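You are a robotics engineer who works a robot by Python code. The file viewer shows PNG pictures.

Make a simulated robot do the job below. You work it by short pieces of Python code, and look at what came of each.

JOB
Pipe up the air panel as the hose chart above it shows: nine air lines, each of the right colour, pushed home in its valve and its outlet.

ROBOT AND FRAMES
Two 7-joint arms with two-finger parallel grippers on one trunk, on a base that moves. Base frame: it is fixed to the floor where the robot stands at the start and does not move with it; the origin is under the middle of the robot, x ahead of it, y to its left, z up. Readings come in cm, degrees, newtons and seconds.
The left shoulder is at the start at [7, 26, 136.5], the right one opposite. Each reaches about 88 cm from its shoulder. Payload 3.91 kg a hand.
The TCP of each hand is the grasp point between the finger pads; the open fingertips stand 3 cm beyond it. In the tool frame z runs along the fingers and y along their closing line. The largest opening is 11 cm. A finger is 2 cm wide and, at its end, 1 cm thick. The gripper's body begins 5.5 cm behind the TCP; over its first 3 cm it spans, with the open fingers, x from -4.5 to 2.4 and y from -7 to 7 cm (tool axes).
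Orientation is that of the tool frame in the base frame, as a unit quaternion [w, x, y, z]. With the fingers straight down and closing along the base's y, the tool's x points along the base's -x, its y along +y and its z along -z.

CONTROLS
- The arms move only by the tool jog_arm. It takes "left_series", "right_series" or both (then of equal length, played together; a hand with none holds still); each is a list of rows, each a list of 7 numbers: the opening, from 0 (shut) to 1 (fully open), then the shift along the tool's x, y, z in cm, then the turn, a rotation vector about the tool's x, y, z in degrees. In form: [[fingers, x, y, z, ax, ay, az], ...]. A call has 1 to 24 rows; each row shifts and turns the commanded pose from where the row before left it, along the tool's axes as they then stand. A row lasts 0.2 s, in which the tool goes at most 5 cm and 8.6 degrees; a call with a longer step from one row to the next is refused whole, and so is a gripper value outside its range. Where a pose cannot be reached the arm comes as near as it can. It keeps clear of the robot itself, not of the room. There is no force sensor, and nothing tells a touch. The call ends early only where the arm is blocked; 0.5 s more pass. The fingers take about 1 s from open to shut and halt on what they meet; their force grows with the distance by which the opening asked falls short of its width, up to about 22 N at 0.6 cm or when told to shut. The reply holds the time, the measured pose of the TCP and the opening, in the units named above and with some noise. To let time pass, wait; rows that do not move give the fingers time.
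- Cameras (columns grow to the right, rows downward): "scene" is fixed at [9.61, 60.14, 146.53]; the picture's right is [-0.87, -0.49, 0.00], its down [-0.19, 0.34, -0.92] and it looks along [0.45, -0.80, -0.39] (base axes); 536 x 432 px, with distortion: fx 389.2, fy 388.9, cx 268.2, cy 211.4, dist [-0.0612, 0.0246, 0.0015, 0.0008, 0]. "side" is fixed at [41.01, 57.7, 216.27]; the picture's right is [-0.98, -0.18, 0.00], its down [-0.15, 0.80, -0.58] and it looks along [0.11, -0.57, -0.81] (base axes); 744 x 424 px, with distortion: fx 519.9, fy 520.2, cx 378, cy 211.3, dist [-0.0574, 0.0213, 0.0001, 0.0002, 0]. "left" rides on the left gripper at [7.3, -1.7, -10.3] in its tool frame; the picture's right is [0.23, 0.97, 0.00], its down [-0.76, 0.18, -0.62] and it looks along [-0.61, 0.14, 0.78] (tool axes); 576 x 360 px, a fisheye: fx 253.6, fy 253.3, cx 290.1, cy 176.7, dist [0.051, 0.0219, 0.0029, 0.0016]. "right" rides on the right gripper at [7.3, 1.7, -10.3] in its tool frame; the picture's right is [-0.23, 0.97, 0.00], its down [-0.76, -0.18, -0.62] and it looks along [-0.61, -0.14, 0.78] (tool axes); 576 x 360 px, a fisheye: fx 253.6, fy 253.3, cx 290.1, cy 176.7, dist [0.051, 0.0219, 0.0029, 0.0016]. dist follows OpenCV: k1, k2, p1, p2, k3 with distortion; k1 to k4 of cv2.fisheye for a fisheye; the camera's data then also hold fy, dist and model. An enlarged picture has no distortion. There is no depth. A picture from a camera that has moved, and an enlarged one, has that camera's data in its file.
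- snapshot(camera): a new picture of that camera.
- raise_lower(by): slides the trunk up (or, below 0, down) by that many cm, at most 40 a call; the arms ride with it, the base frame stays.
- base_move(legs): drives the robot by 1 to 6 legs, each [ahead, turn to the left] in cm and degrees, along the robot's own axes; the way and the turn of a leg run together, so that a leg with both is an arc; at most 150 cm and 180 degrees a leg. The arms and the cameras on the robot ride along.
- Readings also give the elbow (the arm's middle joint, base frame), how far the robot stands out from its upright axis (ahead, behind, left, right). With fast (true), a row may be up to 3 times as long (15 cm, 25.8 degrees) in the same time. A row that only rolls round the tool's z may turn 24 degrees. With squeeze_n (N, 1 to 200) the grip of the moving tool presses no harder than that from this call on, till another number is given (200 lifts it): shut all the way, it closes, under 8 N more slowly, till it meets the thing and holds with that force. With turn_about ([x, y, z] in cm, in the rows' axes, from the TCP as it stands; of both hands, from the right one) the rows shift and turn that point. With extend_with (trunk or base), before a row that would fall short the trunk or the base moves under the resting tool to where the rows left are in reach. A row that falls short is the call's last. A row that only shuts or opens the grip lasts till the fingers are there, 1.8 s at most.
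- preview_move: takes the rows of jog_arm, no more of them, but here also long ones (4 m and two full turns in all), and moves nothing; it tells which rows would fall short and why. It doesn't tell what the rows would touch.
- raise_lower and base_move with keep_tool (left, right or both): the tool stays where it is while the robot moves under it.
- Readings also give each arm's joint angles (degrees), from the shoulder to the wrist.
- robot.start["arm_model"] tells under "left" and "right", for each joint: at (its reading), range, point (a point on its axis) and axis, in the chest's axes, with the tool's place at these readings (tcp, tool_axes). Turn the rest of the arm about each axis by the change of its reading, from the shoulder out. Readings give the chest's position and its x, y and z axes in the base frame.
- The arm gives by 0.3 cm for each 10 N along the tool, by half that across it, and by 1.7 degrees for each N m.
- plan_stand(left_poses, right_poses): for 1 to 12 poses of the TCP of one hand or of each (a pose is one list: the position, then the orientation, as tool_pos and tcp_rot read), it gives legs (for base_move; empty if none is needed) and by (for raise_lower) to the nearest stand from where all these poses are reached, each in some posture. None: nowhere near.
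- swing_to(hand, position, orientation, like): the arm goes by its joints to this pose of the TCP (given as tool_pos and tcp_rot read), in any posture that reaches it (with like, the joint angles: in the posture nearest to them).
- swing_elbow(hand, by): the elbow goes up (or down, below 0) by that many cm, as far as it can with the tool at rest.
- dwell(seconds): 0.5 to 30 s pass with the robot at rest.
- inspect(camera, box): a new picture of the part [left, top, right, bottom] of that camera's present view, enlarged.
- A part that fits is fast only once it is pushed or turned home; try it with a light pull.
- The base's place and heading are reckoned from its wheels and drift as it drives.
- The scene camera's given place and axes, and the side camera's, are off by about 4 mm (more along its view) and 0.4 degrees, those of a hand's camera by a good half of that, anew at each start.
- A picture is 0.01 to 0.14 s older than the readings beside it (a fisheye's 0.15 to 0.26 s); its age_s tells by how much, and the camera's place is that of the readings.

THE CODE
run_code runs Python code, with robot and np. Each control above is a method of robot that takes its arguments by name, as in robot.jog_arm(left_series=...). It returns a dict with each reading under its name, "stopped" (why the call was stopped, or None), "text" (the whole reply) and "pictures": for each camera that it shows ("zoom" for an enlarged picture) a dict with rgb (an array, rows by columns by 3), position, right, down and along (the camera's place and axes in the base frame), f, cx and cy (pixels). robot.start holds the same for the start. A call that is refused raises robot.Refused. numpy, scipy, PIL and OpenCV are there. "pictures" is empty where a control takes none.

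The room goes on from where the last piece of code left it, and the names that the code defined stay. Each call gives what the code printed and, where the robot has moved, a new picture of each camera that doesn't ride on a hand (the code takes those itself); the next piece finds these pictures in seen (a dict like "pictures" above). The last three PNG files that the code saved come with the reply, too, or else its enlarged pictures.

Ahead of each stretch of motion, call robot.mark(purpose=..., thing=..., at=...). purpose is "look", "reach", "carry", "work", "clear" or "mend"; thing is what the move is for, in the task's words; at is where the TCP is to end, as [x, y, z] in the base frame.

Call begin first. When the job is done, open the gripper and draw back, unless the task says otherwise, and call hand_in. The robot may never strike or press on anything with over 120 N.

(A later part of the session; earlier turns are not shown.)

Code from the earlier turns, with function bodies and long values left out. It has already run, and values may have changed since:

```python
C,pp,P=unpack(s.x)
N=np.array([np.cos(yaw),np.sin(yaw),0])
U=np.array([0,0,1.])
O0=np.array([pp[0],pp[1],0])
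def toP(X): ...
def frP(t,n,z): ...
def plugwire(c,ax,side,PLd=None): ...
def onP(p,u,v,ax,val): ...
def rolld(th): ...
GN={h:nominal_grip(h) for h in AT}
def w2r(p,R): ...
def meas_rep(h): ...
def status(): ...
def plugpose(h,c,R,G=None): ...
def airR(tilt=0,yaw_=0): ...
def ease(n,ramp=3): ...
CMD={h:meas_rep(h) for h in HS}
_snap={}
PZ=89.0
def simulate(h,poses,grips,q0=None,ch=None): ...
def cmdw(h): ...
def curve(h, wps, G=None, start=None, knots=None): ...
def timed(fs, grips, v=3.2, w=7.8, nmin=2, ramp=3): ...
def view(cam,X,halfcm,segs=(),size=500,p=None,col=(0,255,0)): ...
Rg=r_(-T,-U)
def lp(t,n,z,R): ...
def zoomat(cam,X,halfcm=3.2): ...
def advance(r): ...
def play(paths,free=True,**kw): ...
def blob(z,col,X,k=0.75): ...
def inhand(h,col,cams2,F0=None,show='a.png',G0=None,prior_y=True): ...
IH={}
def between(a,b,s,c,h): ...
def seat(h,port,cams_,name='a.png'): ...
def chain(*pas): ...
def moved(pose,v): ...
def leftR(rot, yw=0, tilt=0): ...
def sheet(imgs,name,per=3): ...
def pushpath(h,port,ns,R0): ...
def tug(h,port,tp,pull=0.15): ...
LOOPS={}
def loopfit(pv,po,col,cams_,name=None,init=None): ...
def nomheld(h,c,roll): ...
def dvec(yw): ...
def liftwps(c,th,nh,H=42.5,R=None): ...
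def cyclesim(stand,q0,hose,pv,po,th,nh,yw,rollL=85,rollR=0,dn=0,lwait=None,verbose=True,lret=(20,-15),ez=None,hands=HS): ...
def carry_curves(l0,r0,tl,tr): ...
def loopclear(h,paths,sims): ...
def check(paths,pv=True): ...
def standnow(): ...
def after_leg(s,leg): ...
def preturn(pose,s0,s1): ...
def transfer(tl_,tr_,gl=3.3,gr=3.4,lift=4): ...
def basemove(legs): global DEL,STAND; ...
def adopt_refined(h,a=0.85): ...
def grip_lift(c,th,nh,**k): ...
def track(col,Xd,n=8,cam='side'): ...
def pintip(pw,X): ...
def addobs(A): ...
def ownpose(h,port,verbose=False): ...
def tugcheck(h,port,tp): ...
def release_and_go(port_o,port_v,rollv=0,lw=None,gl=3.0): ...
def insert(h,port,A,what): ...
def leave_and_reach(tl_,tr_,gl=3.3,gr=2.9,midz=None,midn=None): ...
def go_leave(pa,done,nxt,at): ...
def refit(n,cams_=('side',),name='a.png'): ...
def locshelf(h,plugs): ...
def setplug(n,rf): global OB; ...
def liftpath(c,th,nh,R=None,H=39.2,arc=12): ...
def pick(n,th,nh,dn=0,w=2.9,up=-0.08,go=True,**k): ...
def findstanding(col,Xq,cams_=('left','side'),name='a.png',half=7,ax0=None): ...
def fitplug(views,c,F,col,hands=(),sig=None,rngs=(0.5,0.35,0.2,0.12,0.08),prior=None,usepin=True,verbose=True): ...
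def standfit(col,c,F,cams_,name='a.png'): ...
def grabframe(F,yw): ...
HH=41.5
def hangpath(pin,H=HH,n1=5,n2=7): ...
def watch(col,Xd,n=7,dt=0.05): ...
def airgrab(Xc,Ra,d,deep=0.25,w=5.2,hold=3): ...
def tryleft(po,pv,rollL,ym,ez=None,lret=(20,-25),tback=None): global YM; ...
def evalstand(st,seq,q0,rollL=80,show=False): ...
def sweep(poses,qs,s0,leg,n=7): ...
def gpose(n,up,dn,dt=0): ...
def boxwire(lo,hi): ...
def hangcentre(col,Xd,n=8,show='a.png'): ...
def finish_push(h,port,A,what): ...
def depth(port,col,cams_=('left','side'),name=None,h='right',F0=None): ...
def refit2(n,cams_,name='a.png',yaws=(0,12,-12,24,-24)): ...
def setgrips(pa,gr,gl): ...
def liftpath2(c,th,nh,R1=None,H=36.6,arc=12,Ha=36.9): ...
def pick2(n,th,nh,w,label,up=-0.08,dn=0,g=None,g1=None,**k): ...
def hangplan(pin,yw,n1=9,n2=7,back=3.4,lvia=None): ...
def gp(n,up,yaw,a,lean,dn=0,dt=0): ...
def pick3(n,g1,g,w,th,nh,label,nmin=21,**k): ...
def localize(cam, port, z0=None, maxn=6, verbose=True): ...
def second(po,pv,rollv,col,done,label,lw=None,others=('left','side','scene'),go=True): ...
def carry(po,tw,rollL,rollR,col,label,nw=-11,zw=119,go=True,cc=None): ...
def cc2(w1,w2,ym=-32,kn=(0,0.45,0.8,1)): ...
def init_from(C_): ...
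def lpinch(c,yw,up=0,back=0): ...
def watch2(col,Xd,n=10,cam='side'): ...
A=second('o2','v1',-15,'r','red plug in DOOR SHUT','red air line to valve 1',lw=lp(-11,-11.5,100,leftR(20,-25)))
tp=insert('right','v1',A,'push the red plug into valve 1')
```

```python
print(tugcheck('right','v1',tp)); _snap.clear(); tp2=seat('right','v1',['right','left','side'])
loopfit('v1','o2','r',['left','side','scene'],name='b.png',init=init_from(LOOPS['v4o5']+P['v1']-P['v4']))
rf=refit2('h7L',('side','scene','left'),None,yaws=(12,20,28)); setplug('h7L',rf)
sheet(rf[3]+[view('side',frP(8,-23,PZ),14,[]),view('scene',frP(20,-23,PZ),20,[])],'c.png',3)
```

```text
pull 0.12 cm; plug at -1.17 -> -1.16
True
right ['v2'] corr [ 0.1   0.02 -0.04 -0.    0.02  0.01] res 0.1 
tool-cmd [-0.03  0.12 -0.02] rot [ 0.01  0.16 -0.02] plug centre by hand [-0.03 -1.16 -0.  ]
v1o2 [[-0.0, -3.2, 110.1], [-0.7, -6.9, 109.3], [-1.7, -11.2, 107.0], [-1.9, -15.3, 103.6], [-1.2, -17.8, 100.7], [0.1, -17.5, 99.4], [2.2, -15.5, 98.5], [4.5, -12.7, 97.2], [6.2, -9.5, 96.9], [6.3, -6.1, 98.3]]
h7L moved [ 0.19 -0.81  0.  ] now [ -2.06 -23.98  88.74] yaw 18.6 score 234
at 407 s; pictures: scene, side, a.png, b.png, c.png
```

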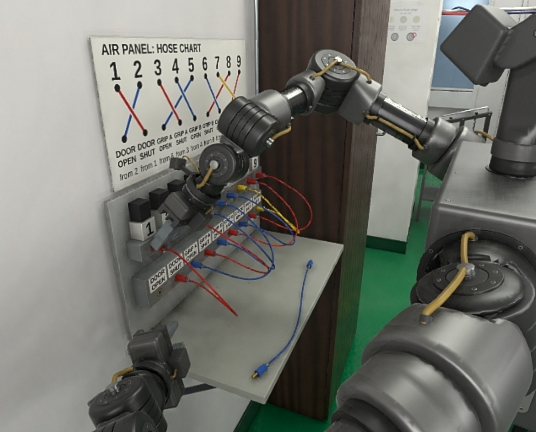

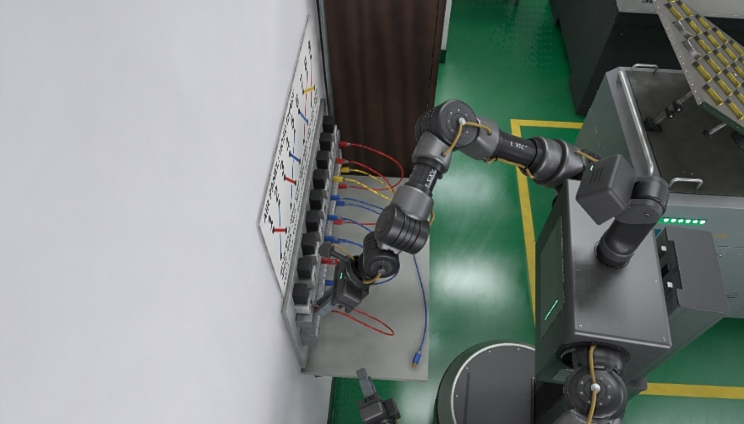

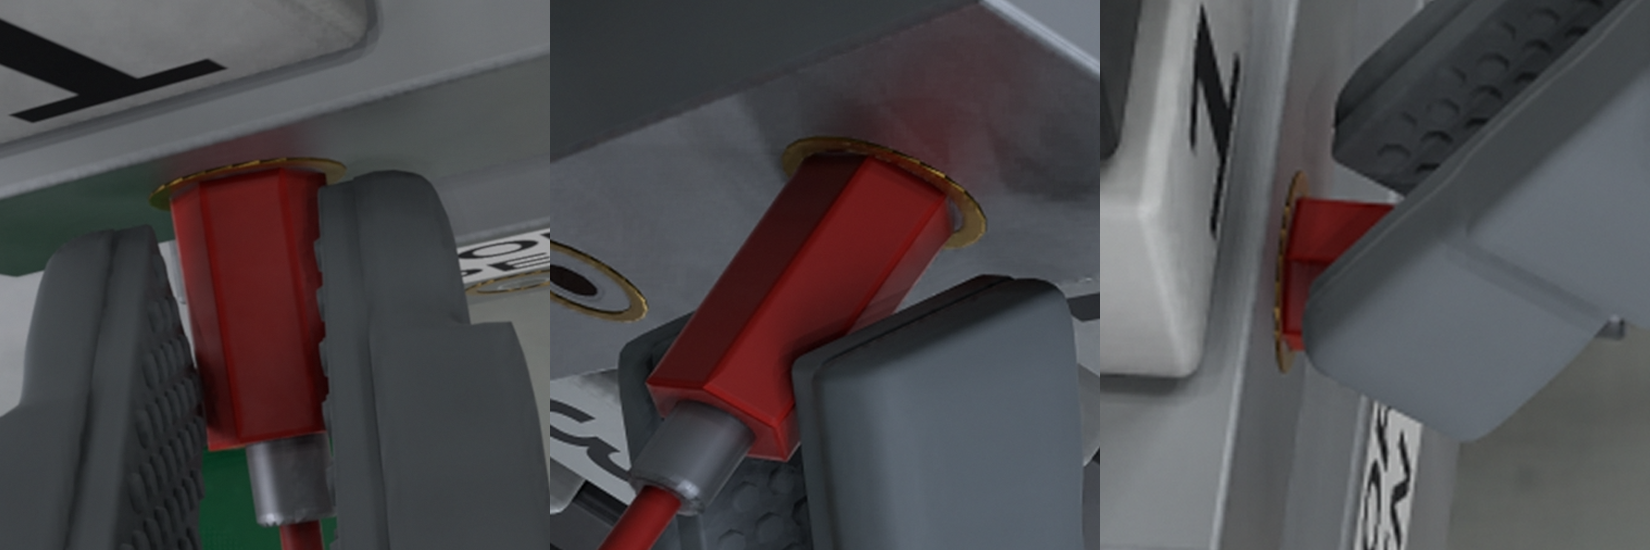

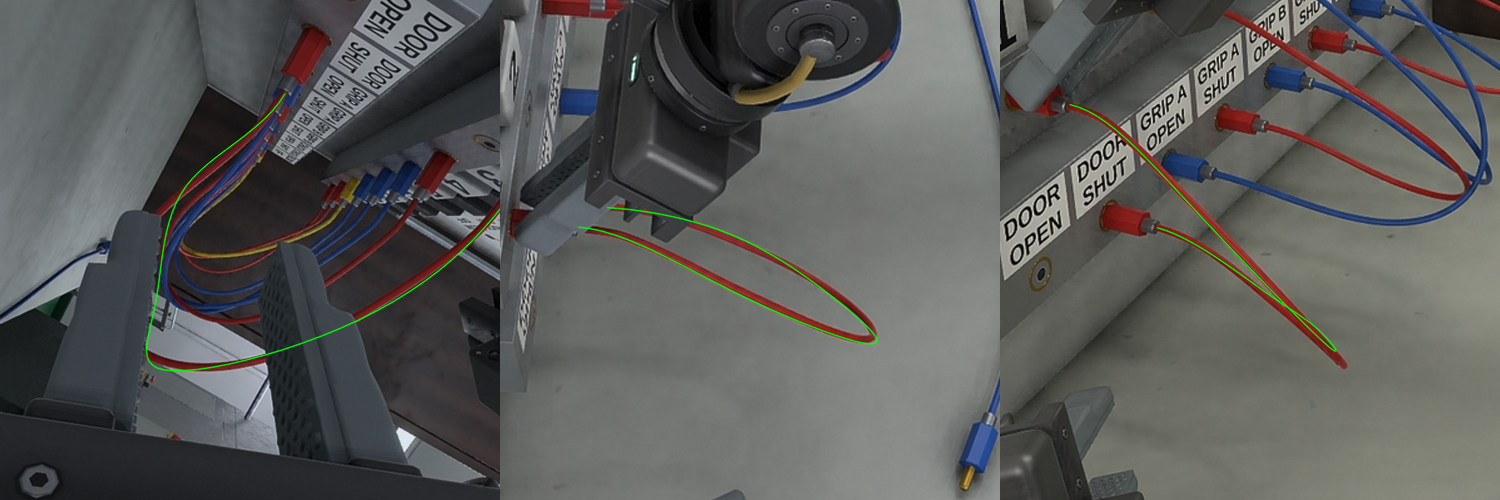

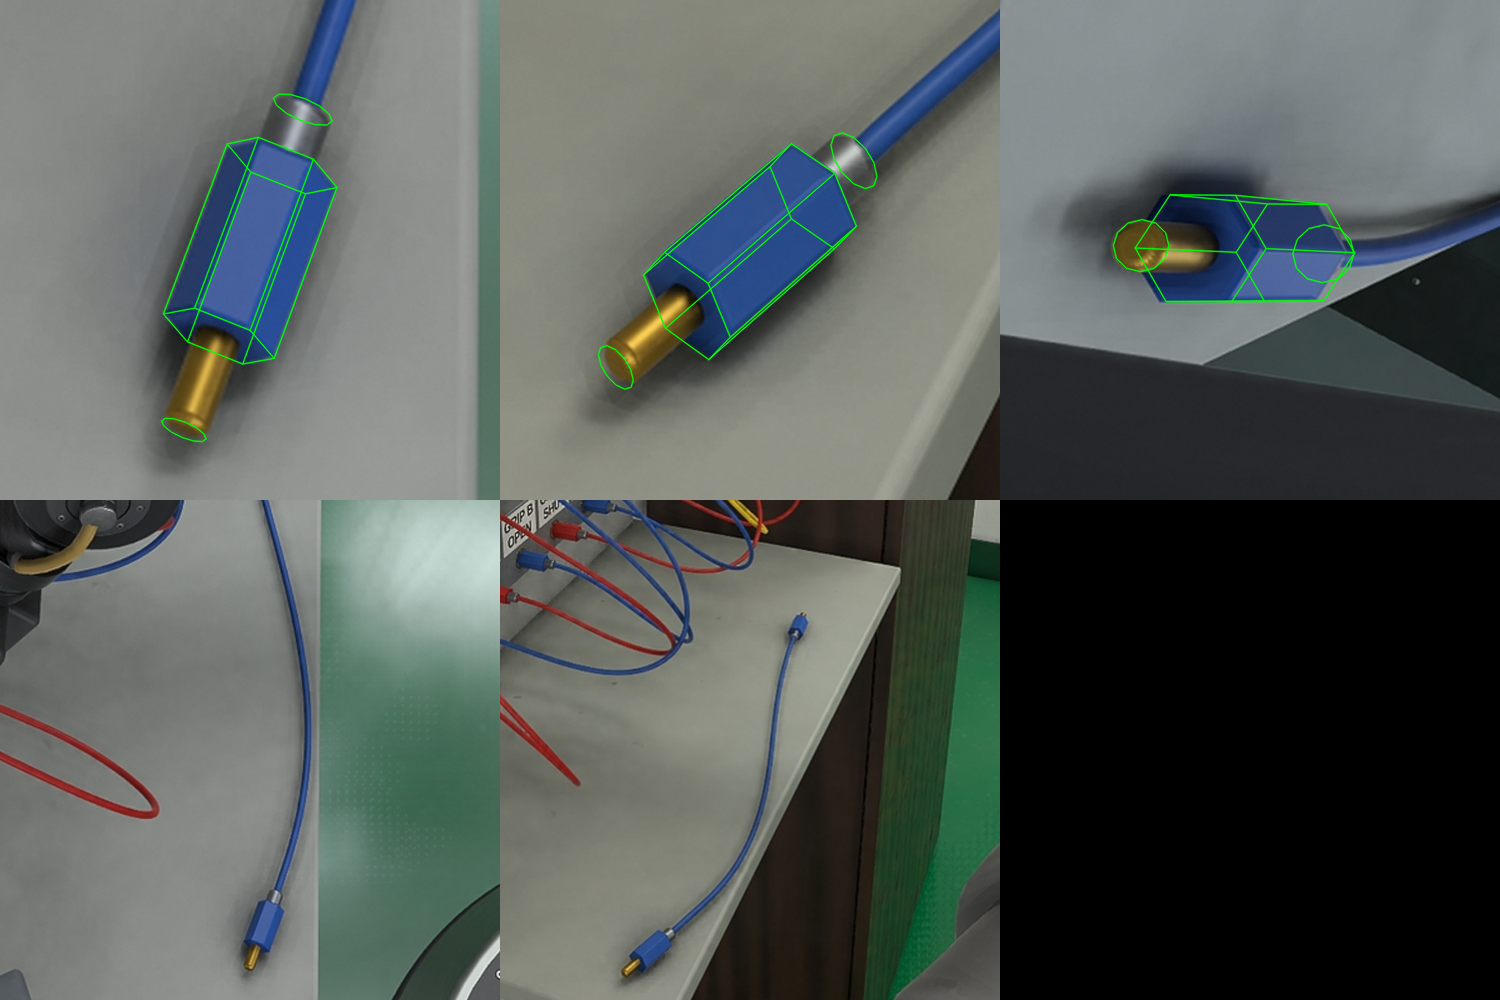

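```python
GY=(19,39.5,0.5); w7=3.0
hov=gp('h7L',5,*GY,dn=-0.6,dt=0.0); g1=gp('h7L',1.8,*GY); g=gp('h7L',-0.06,*GY)
lw=lp(-19,-20,96,airR(-20,-12))
r0=cmdw('right'); r1=moved(r0,-3.0*rolld(-15)-1.5*N)
m1=between(r1,hov,0.45,frP(0,-17,114.5),'right'); m2=between(r1,hov,0.9,frP(-1.8,-24.8,104),'right')
fr=curve('right',[r1,m1,m2,hov]); f0=curve('left',[lw])
mv=timed({'left':lambda s:f0(1-(1-s)**1.6),'right':fr},{'left':3.0/11,'right':w7/11},v=3.6)
pa=chain({'right':([r0,r0],[2.0/11,w7/11])},mv); check(pa)
pb=timed({'right':curve('right',[g1,g],start=hov,knots=[0,0.55,1])},{'right':w7/11},v=1.5,nmin=5)
for th,nh,R1 in[(-8,-20.6,g[1]),(-8,-22.4,Rg)]:
    sv=CMD['right']; CMD['right']=w2r(*g); pl=timed({'right':liftpath2(P['h7L'],th,nh,arc=7,R1=R1,Ha=36.3,H=36.2)},{'right':0},v=3.6,nmin=25,ramp=2); CMD['right']=sv
    check(chain(pa,pb,pl),pv=False)
q=simulate('left',*pa['left'])[-1]['q']
for yw in(0,-12,-25):
    for tq,nq in ((-5,-22.5),(0,-22.5),(-3,-19.5),(-2,-28)):
        f=curve('left',[lp(tq,nq,91.5,airR(0,yw))],start=lw); pq={'left':([f(x) for x in np.linspace(0,1,10)],[5.2/11]*10)}; s=simulate('left',*pq['left'],q0=q); print(yw,tq,nq,round(min(o['m'] for o in s)),s[-1]['q'].round(),end=' '); loopclear('left',pq,s); print()
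```

```text
rows 18
left err 0.00 margin 23 q_end [  83.   74. -103.  110.  -36.   44.   42.] el [ 21.  61. 120.] {}
right err 0.00 margin 15 q_end [  99.    4. -114.  123.  -32.  -28.  -61.] el [ 46. -26. 127.] {'Hshelf': (5.11, 17), 'Hlowrail': (5.11, 1), 'Huprail': (0.24, 1), 'Hvalves': (0.97, 1), 'Hwall': (3.74, 1)}
arm-arm 13.9 at 1
  loops right {'v1o2': (1.1, 0, 3)}
preview: every row is in reach
rows 50
left err 0.00 margin 23 q_end [  83.   74. -103.  110.  -36.   44.   42.] el [ 21.  61. 120.] {}
right err 0.00 margin 14 q_end [131.   2. -90. 101. -46.  17. -47.] el [ 37. -25. 147.] {'Hshelf': (0.05, 24), 'Hlowrail': (5.11, 1), 'Huprail': (0.24, 1), 'Hvalves': (0.97, 1), 'Hwall': (3.74, 1)}
arm-arm 12.6 at 30
  loops right {'v1o2': (1.1, 0, 3)}
rows 50
left err 0.00 margin 23 q_end [  83.   74. -103.  110.  -36.   44.   42.] el [ 21.  61. 120.] {}
right err 0.00 margin 15 q_end [128.   4. -91.  98. -39.  29. -65.] el [ 38. -26. 146.] {'Hshelf': (0.05, 24), 'Hlowrail': (5.11, 1), 'Huprail': (0.24, 1), 'Hvalves': (0.97, 1), 'Hwall': (3.74, 1)}
arm-arm 12.9 at 31
  loops right {'v1o2': (1.1, 0, 3)}
0 -5 -22.5 13 [  83.   55. -103.  131.  -37.   -5.   73.] 
0 0 -22.5 14 [  83.   47. -102.  130.  -37.  -10.   79.]   loops left {'v1o2': (2.6, 9, 0)}

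0 -3 -19.5 19 [  83.   51. -102.  125.  -37.   -3.   73.] 
0 -2 -28 4 [  81.   51. -104.  140.  -36.  -18.   80.] 
-12 -5 -22.5 19 [  84.   53. -103.  125.  -40.    6.   63.] 
-12 0 -22.5 20 [  84.   45. -102.  124.  -39.    2.   69.]   loops left {'v1o2': (1.8, 9, 0)}

-12 -3 -19.5 25 [  85.   48. -102.  119.  -40.    9.   63.]   loops left {'v1o2': (3.6, 9, 1)}

-12 -2 -28 9 [  83.   49. -103.  135.  -38.   -5.   71.] 
-25 -5 -22.5 25 [  87.   49. -104.  119.  -44.   17.   53.] 
-25 0 -22.5 26 [  86.   42. -103.  118.  -42.   14.   58.]   loops left {'v1o2': (1.1, 9, 0)}

-25 -3 -19.5 30 [  87.   44. -104.  112.  -44.   20.   52.]   loops left {'v1o2': (2.9, 9, 1)}

-25 -2 -28 15 [  84.   46. -104.  129.  -42.    7.   60.]   loops left {'v1o2': (3.9, 9, 0)}
at 407 s; pictures: scene, side
```

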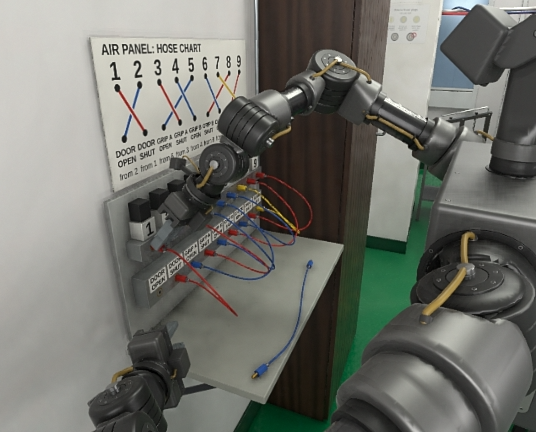

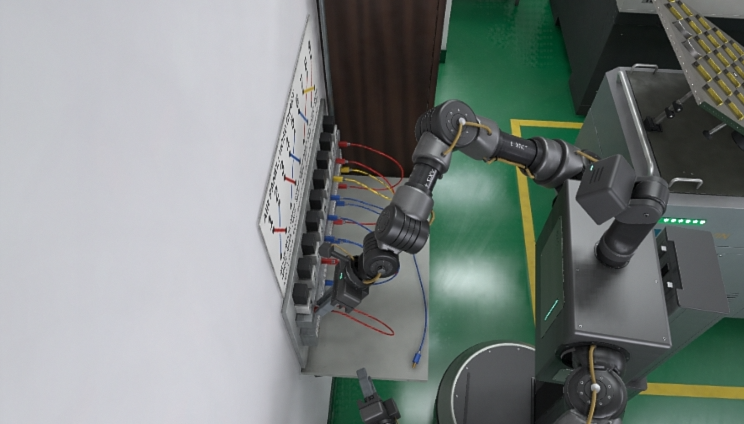

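```python
go_leave(pa,'red air line, valve 1 to DOOR SHUT','blue air line for valve 2',g); advance(robot.dwell(seconds=0.5)); status()
rf=refit2('h7L',('scene','right','left','side'),yaws=(0,)); _snap.clear(); locshelf('right',['h7L'])
```

```text
left tcpP [-20.992 -19.511  97.32 ] w 3.05 off [ 0.     0.013 -0.046] [ 0.   -0.22  0.04] q [  85.   74. -106.  110.  -34.   44.   42.] el [ 20.  61. 120.]
right tcpP [ -0.379 -24.822  96.35 ] w 2.98 off [0.014 0.174 0.105] [ 0.06  0.1  -0.09] q [ 100.    4. -114.  123.  -31.  -27.  -61.] el [ 46. -26. 127.]
t 411.9 chest [0.98, -0.77, 122.04] [0.85, -0.83, 0.9]
h7L moved [-0.    0.01  0.  ] now [ -2.06 -23.97  88.74] yaw 18.6 score 302
right ['h7L'] res 0.2 tool-cmd [0.03 0.04 0.07] sd [0.04  0.042 0.119]
at 412 s; pictures: scene, side, a.png
```

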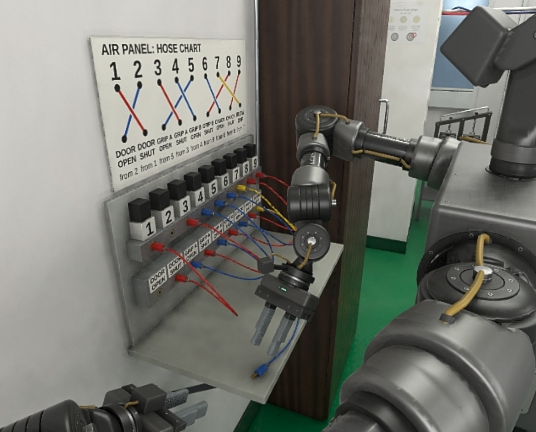

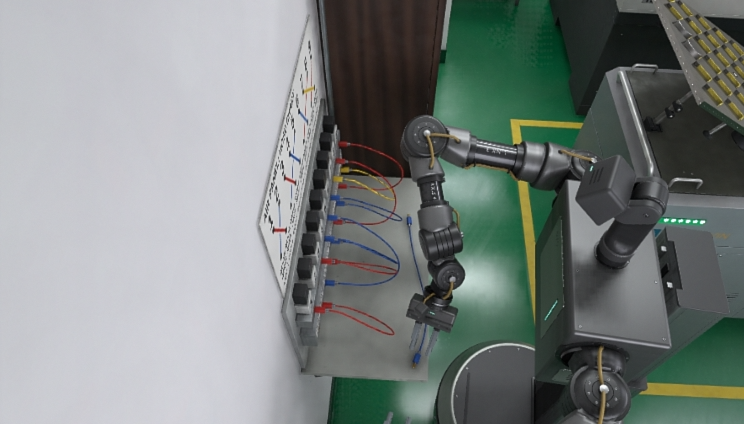

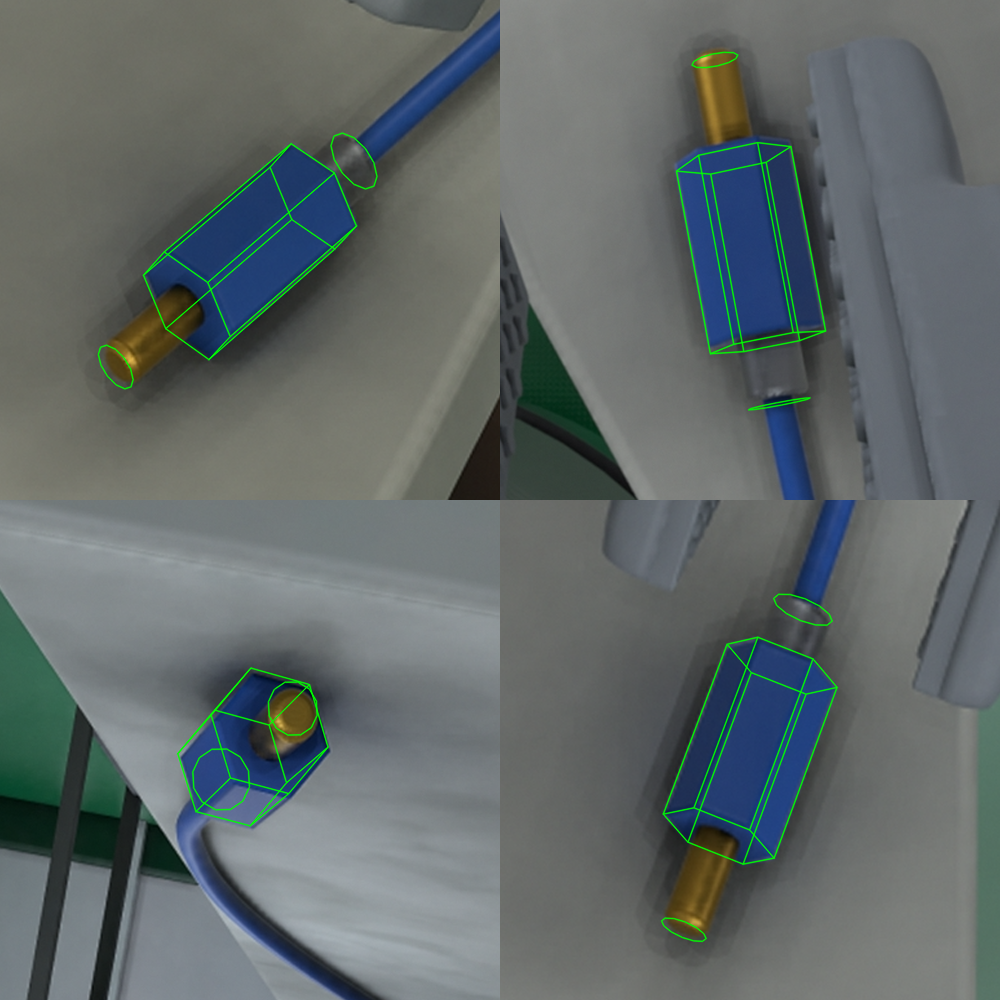

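```python
setplug('h7L',rf); g1=gp('h7L',1.8,*GY); g=gp('h7L',-0.05,*GY); th,nh=-7.5,-20.7
z=zoomat('side',P['h7R'],4); print('far plug',onP(*blob(z,'b',P['h7R'],0.8),2,PZ))
pick3('h7L',g1,g,w7,th,nh,'blue air line for valve 2',arc=7,nmin=25,Ha=36.2,H=36.1)
Xq=frP(th+5,nh,PZ+1.5); sheet([view(c,Xq,10,[]) for c in('left','side','scene')],'a.png',3)
```

```text
far plug [ 39.93  -20.849  88.737]
rows 9
left err 0.00 margin 34 q_end [  86.   74. -106.  110.  -35.   44.   42.] el [ 21.  61. 120.] {}
right err 0.00 margin 21 q_end [  93.    4. -117.  118.  -27.  -30.  -69.] el [ 46. -26. 122.] {'Hshelf': (0.06, 6)}
arm-arm 15.4 at 0
  loops right {'v1o2': (3.6, 3, 0)}
preview: every row is in reach
width 1.37
rows 25
left err 0.00 margin 34 q_end [  85.   74. -106.  110.  -35.   44.   42.] el [ 21.  61. 120.] {}
right err 0.00 margin 17 q_end [128.   4. -93.  95. -38.  31. -67.] el [ 38. -26. 145.] {'Hshelf': (0.5, 0)}
arm-arm 12.9 at 6
  loops right {'v1o2': (3.0, 2, 0)}
preview: every row is in reach
left tcpP [-21.001 -19.509  97.31 ] w 3.05 off [-0.008  0.012 -0.048] [ 0.09 -0.09  0.05] q [  85.   74. -106.  110.  -34.   44.   42.] el [ 20.  61. 120.]
right tcpP [ -5.826 -20.81  127.36 ] w 1.37 off [-0.013 -0.147  0.044] [-0.16  0.09  0.02] q [128.   4. -93.  95. -39.  31. -67.] el [ 38. -26. 145.]
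t 420.2 chest [0.88, -0.78, 122.3] [0.85, -0.83, 0.9]
at 420 s; pictures: scene, side, a.png
```

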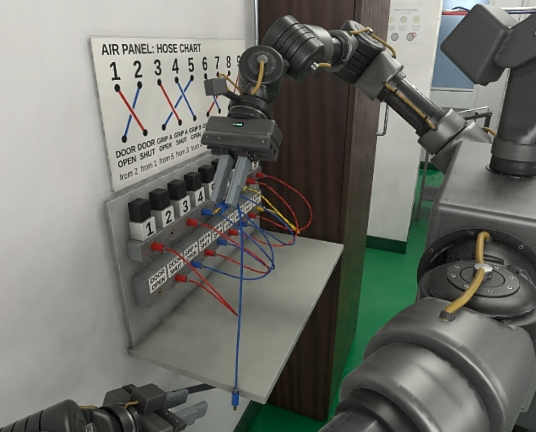

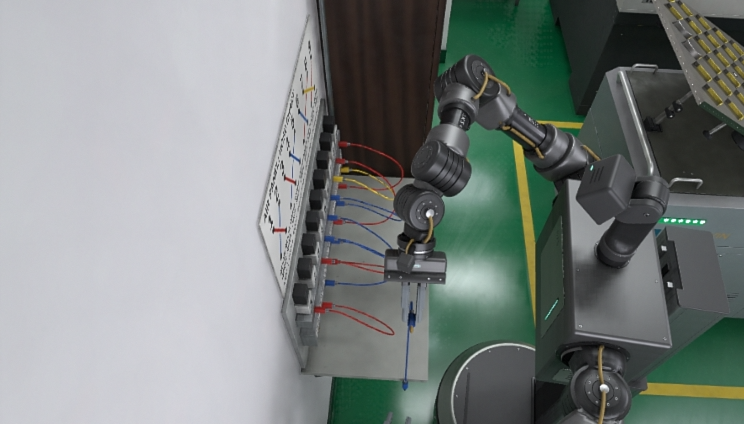

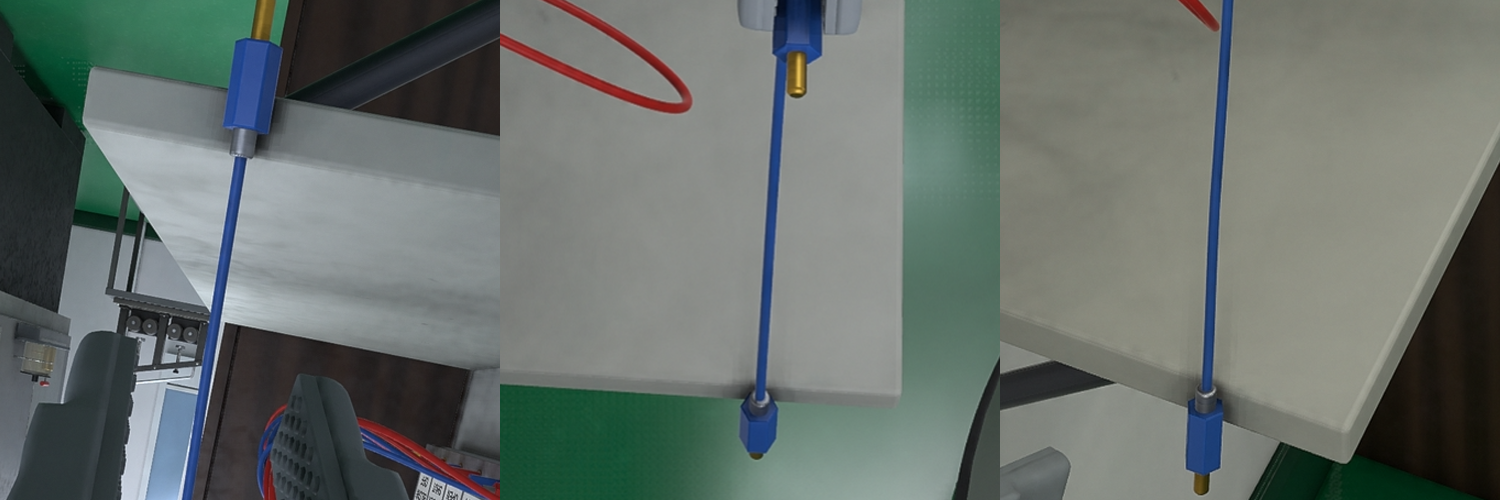

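```python
_snap.clear(); c,F=findstanding('b',frP(-7.8,-21.3,86.6),('left','side','scene'),half=3.5); print(toP(c))
tq,nq,_=toP(c); tq-=0.25
r0=cmdw('right'); c0=r0[0]+r0[1]@GN['right'][0]; a0=toP(c0); a1=np.array([tq-6.25,nq,PZ+37.0]); rp_=[]
n1,n2=7,8
for i in range(1,n1+1):
    s=i/n1; sl=s*s*(3-2*s); rp_.append(plugpose('right',frP(*(a0+(a1-a0)*[sl,sl,s*s])),r0[1]))
for s in np.linspace(0,1,n2+1)[1:]: rp_.append(plugpose('right',frP(a1[0],a1[1],a1[2]+(HH-37.0)*(0.5*s+0.5*s*s*(3-2*s))),r0[1]))
Xd=frP(tq,nq,PZ+HH-38.8); yw=-15; d=dvec(yw); Ra=airR(0,yw)
fl=curve('left',[plugpose('left',Xd-3.6*d,Ra)]); lp_=[fl(s) for s in ease(len(rp_),3)]
pa={'left':(lp_,[4.1/11]+[5.2/11]*(len(rp_)-1)),'right':(rp_,[0]*len(rp_))}; ok=check(pa)
```

```text
blob [ -8.43 -21.39  86.37] [0.13 0.07 0.14]
standing [ -8.13 -21.31  86.42] axis [-0.21  -0.017 -0.978] corner dir [ 0.    1.   -0.02] score 236 tip z 83.98 [[0.0, 0.0], [0.05, -0.0], [0.08, 0.04]]
[ -8.128 -21.306  86.424]
rows 15
left err 0.00 margin 26 q_end [  88.   60. -107.  118.  -42.   18.   51.] el [ 29.  57. 121.] {'Hshelf': (4.6, 14)}
right err 0.00 margin 16 q_end [133.  -7. -91.  79. -40.  39. -66.] el [ 35. -19. 148.] {}
arm-arm 16.5 at 13
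preview: every row is in reach
at 420 s; pictures: scene, side, a.png
```

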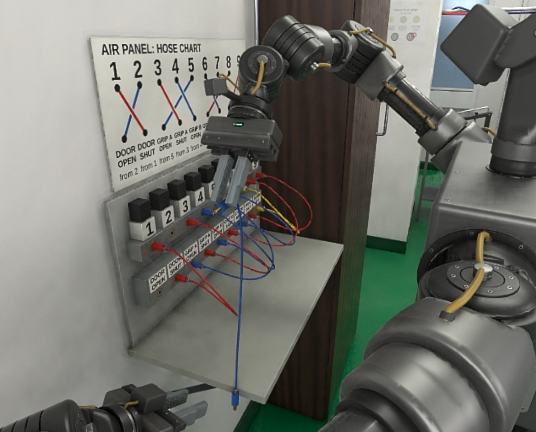

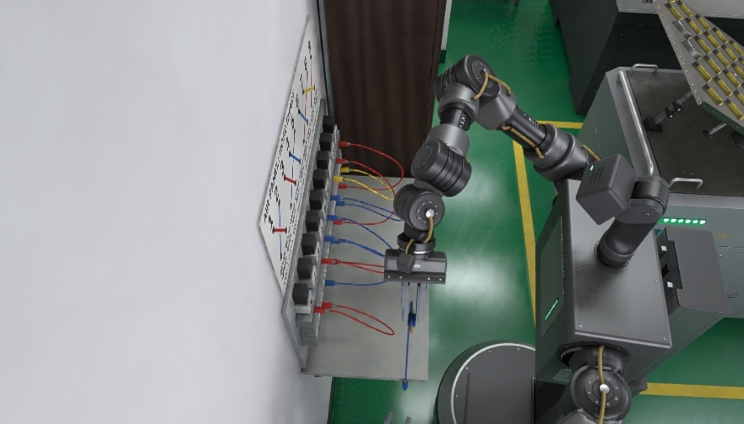

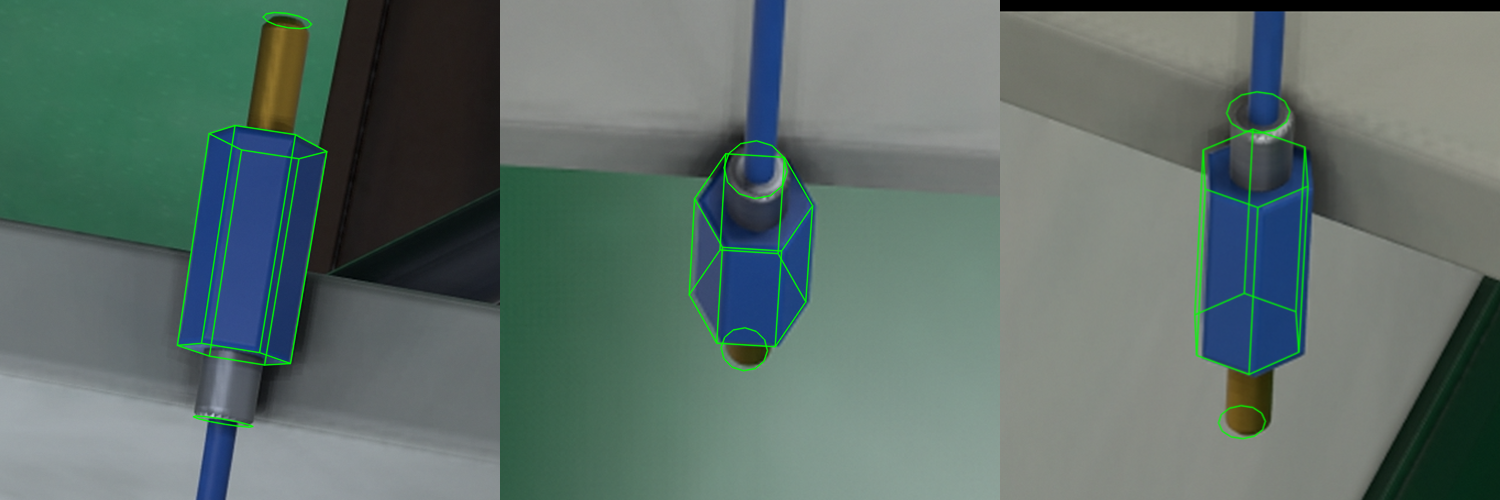

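```python
robot.mark(purpose='reach',thing='second plug of the blue air line',at=[float(x) for x in w2r(*plugpose('left',Xd,Ra))[0]]); play(pa); status()
out,ps_=watch('b',Xd,n=12); print(toP(Xd)); sheet([view(None,Xd,6,plugwire(Xd,-U,N),p=p) for p in ps_[::2]],'a.png',3)
```

```text
left tcpP [-13.295 -19.771  93.32 ] w 5.22 off [-0.027  0.123 -0.081] [-0.01  0.11 -0.13] q [  87.   60. -105.  118.  -43.   18.   51.] el [ 29.  57. 120.]
right tcpP [-12.956 -21.264 132.64 ] w 1.37 off [-0.012 -0.043 -0.042] [-0.19  0.05  0.02] q [133.  -7. -90.  79. -40.  38. -66.] el [ 35. -18. 148.]
t 423.5 chest [0.87, -0.8, 122.3] [0.85, -0.83, 0.9]
pin t [-7.3 -7.5 -8.2 -9.  -9.1 -8.8 -8.3 -8.3 -8.3 -8.3 -8.3 -8.3] n [-21.4 -21.3 -21.4 -21.4 -21.3 -21.3 -21.3 -21.3 -21.3 -21.3 -21.3 -21.3]
[ -8.378 -21.306  91.437]
at 425 s; pictures: scene, side, a.png
```

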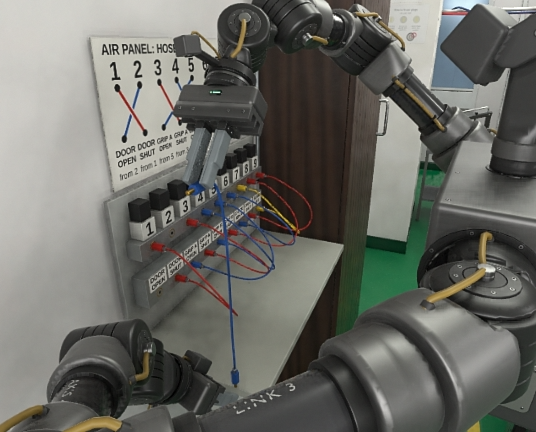

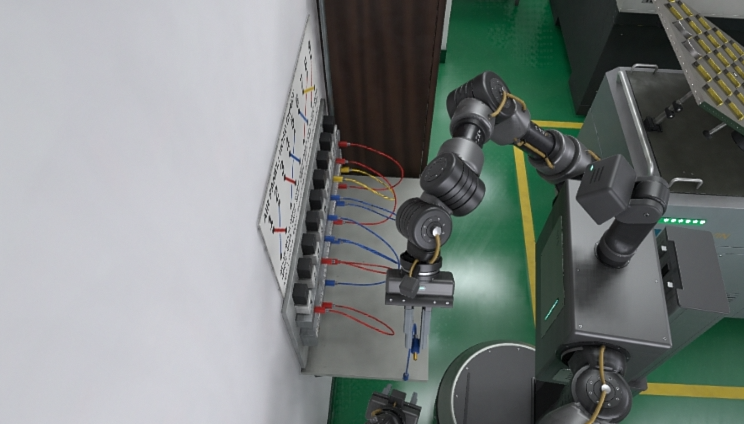

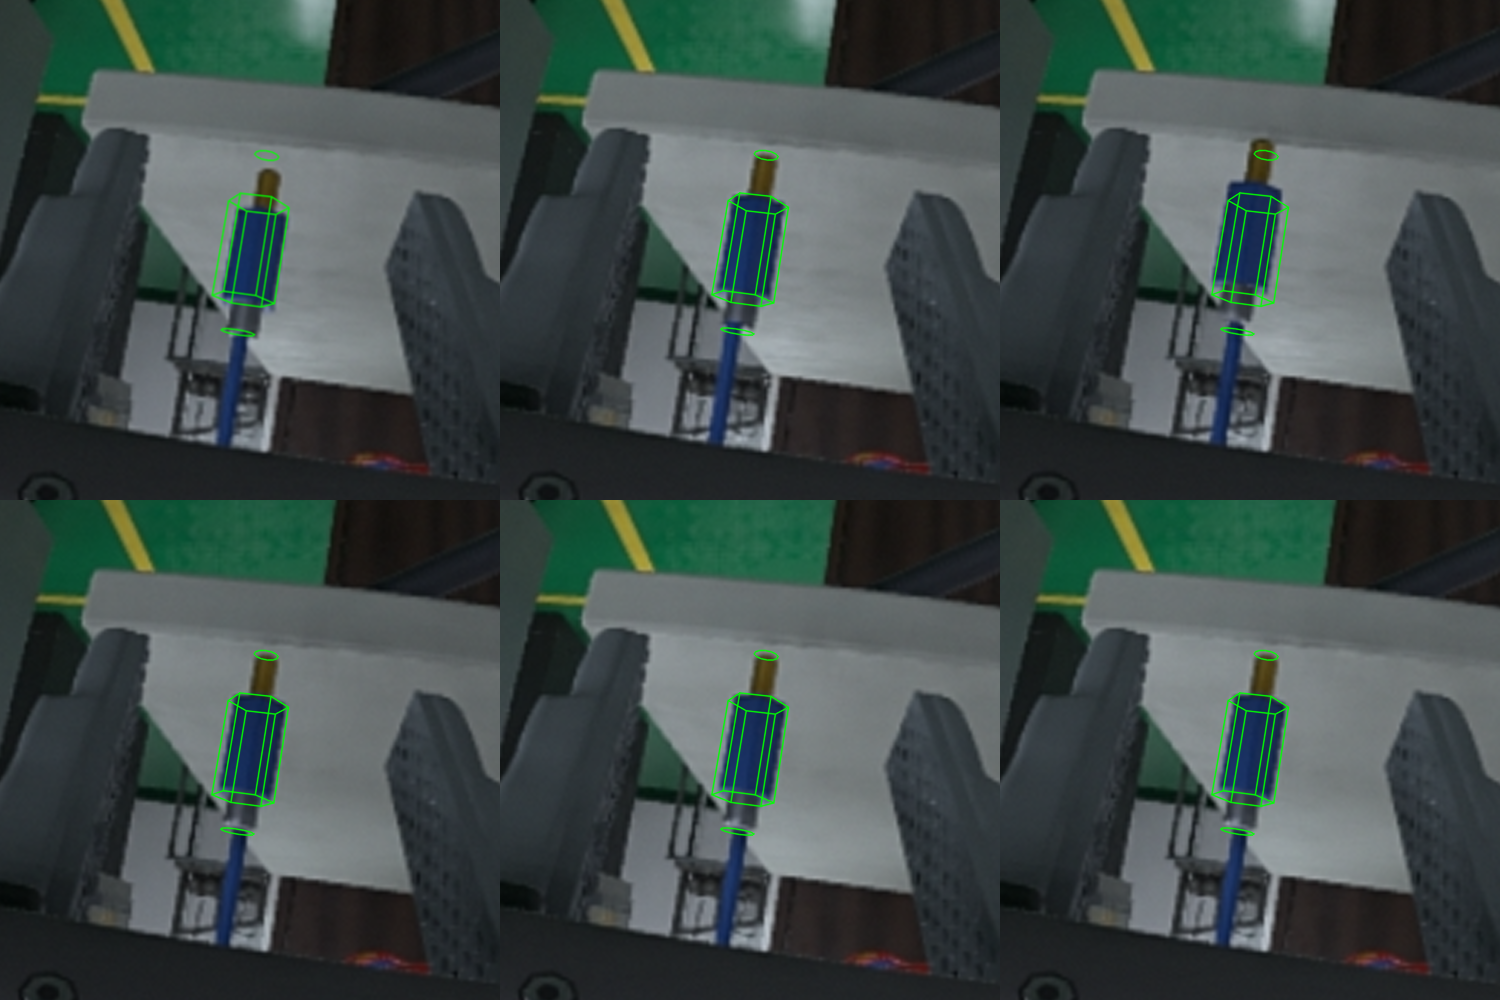

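```python
_snap.clear(); c,F=findstanding('b',Xd,('left','side','scene'),half=3.2,ax0=-U,name='c.png'); print(toP(c)-toP(Xd),toP(O0+F[:,0]))
if np.linalg.norm(c-Xd)<1.0 and F[2,0]<-0.995:
    adopt_refined('left')
    airgrab(c+0.03*U,Ra,d,deep=0.2,hold=1); status()
    IH['left']=inhand('left','b',[]); IH['right']=inhand('right','b',['scene','side'],show='b.png')
    for rl,ym in[(85,-45),(80,-38),(75,-38),(85,-30)]: tryleft('o1','v2',rl,ym,lret=(20,-32))
    ccB=cc2((-6.8,-15,98),(-2.2,-7.8,99.1),-38)
    A=carry('o1',5.5,82,-10,'b','blue air line to DOOR OPEN',nw=-10.5,zw=118.5,go=False,cc=ccB)
```

```text
blob [ -7.92 -21.36  91.13] [0.08 0.13 0.16]
standing [ -7.73 -21.33  91.25] axis [ 0.011  0.    -1.   ] corner dir [-0.33  0.95 -0.  ] score 200 tip z 88.76 [[-0.0, -0.0], [-0.03, -0.12], [0.0, -0.11]]
[ 0.646 -0.025 -0.182] [ 0.011  0.    -1.   ]
left tcpP [ -9.053 -20.993  93.29 ] w 1.2 off [-0.079 -0.027  0.005] [-0.01  0.11 -0.13] q [  85.   55. -104.  121.  -42.   13.   57.] el [ 31.  55. 120.]
right tcpP [-12.951 -21.225 132.61 ] w 1.37 off [-0.007 -0.003 -0.061] [-0.03  0.05  0.01] q [133.  -7. -90.  79. -40.  38. -66.] el [ 35. -18. 148.]
t 427.6 chest [0.88, -0.8, 122.3] [0.85, -0.83, 0.9]
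fit n [45] med 0.09 sd [0.01  0.123 0.047] [1.7 0.9 0.7] shifts [[0.0, 0.0]] dil [[-0.01, -0.009]]
left in tool [ 0.515 -0.013  2.267] axis [0.667 0.002 0.745] a 48.2 yaw 0.1 roll 30.0
fit n [40, 55, 44] med 0.18 sd [0.01  0.012 0.047] [1.3 0.2 0.2] shifts [[0.0, 0.0], [-0.02, 0.02], [0.04, 0.04]] dil [[-0.0, -0.01], [-0.01, -0.014], [-0.011, -0.022]]
right in tool [-0.304 -0.026  2.975] axis [ 0.774 -0.008  0.633] a 39.3 yaw -0.5 roll 1.0
85 -45 None e0.0 m20 j6 28 pre [ 53.  46. -92. 119.  33. -28. -43.] [ 30.  51. 105.] end [ 71.  70. -96. 115.  -4.  21. -10.] {}
80 -38 None e0.0 m17 j6 32 pre [ 55.  46. -93. 120.  29. -32. -44.] [ 31.  51. 106.] end [ 71.  70. -96. 115.  -4.  21. -10.] {}
75 -38 None e0.0 m17 j6 36 pre [ 58.  47. -93. 121.  25. -36. -44.] [ 31.  51. 107.] end [ 70.  70. -95. 115.  -4.  21. -10.] {}
85 -30 None e0.0 m15 j6 28 pre [ 53.  46. -92. 119.  33. -28. -43.] [ 30.  51. 105.] end [ 70.  70. -95. 115.  -4.  21. -10.] {}
rows 21
left err 0.00 margin 18 q_end [ 55.  46. -94. 119.  31. -31. -44.] el [ 31.  51. 106.] {'Hshelf': (2.49, 0), 'Hlowrail': (3.43, 20)}
right err 0.00 margin 14 q_end [131.   0. -99. 107. -70.  -4.  18.] el [ 37. -24. 147.] {}
arm-arm 14.4 at 1
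  loops left {'v1o2': (1.0, 20, 0)}
preview: every row is in reach
(array([285., 102.]), False, 37)
ends apart max 37.0
at 428 s; pictures: scene, side, c.png, a.png, b.png
```

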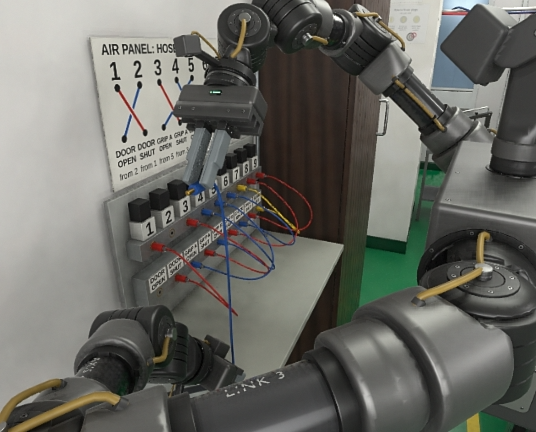

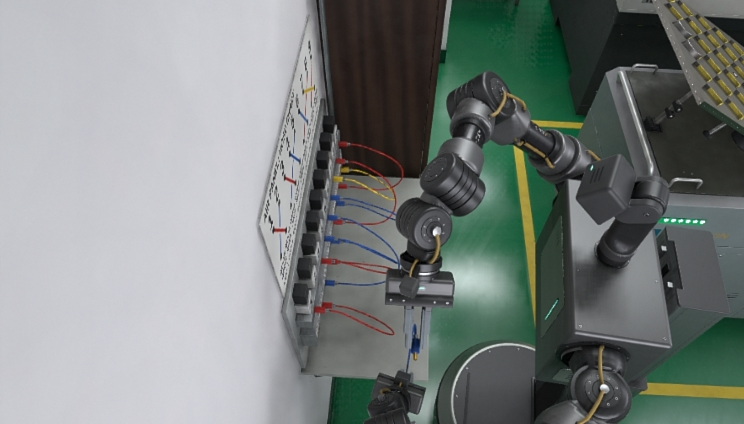

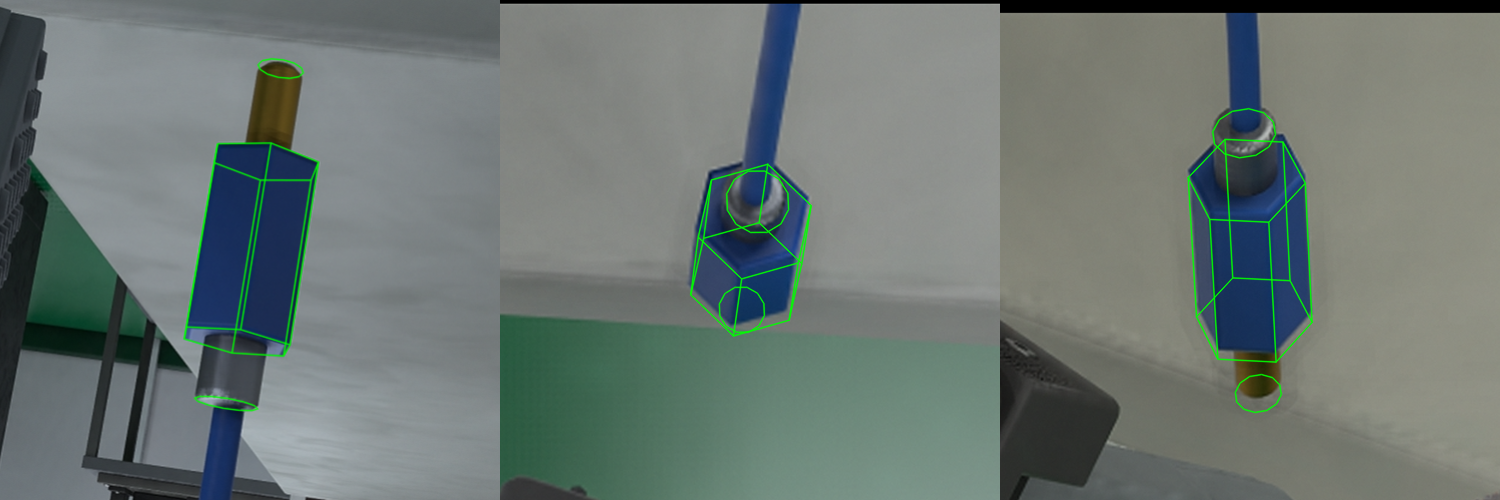

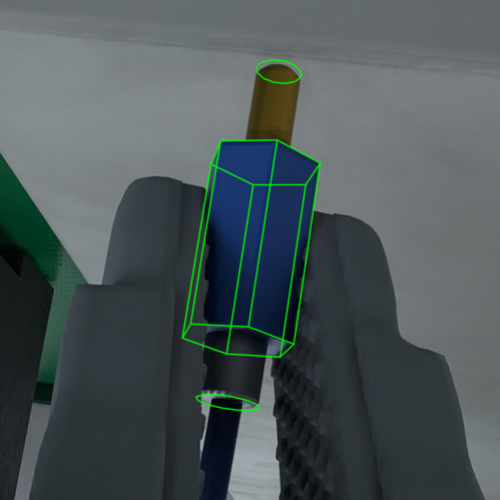

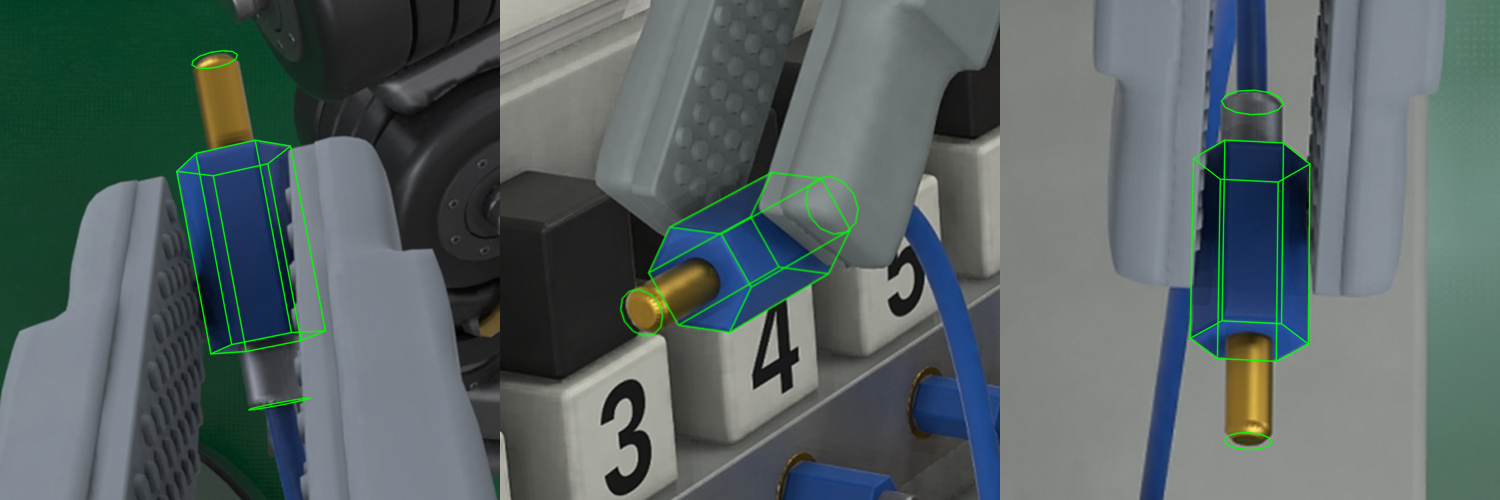

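```python
A=carry('o1',5.5,86,-10,'b','blue air line to DOOR OPEN',nw=-10.5,zw=118.5,cc=cc2((-6.8,-15,98),(-2.2,-7.8,99.1),-42))
```

```text
rows 21
left err 0.00 margin 19 q_end [ 53.  46. -93. 118.  34. -28. -43.] el [ 30.  50. 105.] {'Hshelf': (2.49, 0), 'Hlowrail': (3.43, 20)}
right err 0.00 margin 14 q_end [131.   0. -99. 107. -70.  -4.  18.] el [ 37. -24. 147.] {}
arm-arm 14.5 at 0
  loops left {'v1o2': (1.4, 20, 0)}
preview: every row is in reach
(array([285., 102.]), False, 37)
ends apart max 37.0
left tcpP [-1.154 -6.396 99.09 ] w 1.2 off [-0.017 -0.045 -0.058] [-0.05  0.03  0.  ] q [ 53.  46. -93. 118.  34. -28. -43.] el [ 30.  51. 105.]
right tcpP [  5.809 -12.077 121.06 ] w 1.37 off [-0.09   0.052  0.074] [-0.1  -0.15  0.03] q [132.   0. -99. 107. -70.  -4.  18.] el [ 37. -23. 147.]
t 432.8 chest [0.87, -0.8, 122.32] [0.85, -0.83, 0.9]
left ['o1', 'v2'] corr [-0.03  0.04  0.12  0.   -0.01 -0.03] res 0.3 
right ['o1', 'v2'] corr [ 0.05 -0.05 -0.    0.03  0.03  0.01] res 0.1 
side [] corr [0. 0. 0. 0. 0. 0.] res None 
fit n [43, 20, 51] med 0.14 sd [0.009 0.015 0.01 ] [1.4 0.3 0.3] shifts [[0.0, -0.0], [0.01, -0.0], [0.03, 0.06]] dil [[-0.009, -0.009], [-0.025, 0.021], [-0.01, -0.018]]
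tip off (t,n,z) [ 0.029 -1.646  0.076] axis deg (t,z) [ 0.54 -0.55] tool-cmd [-0.02  0.15  0.12] G [ 0.501 -0.01   2.307]
at 433 s; pictures: scene, side, a.png, b.png
```

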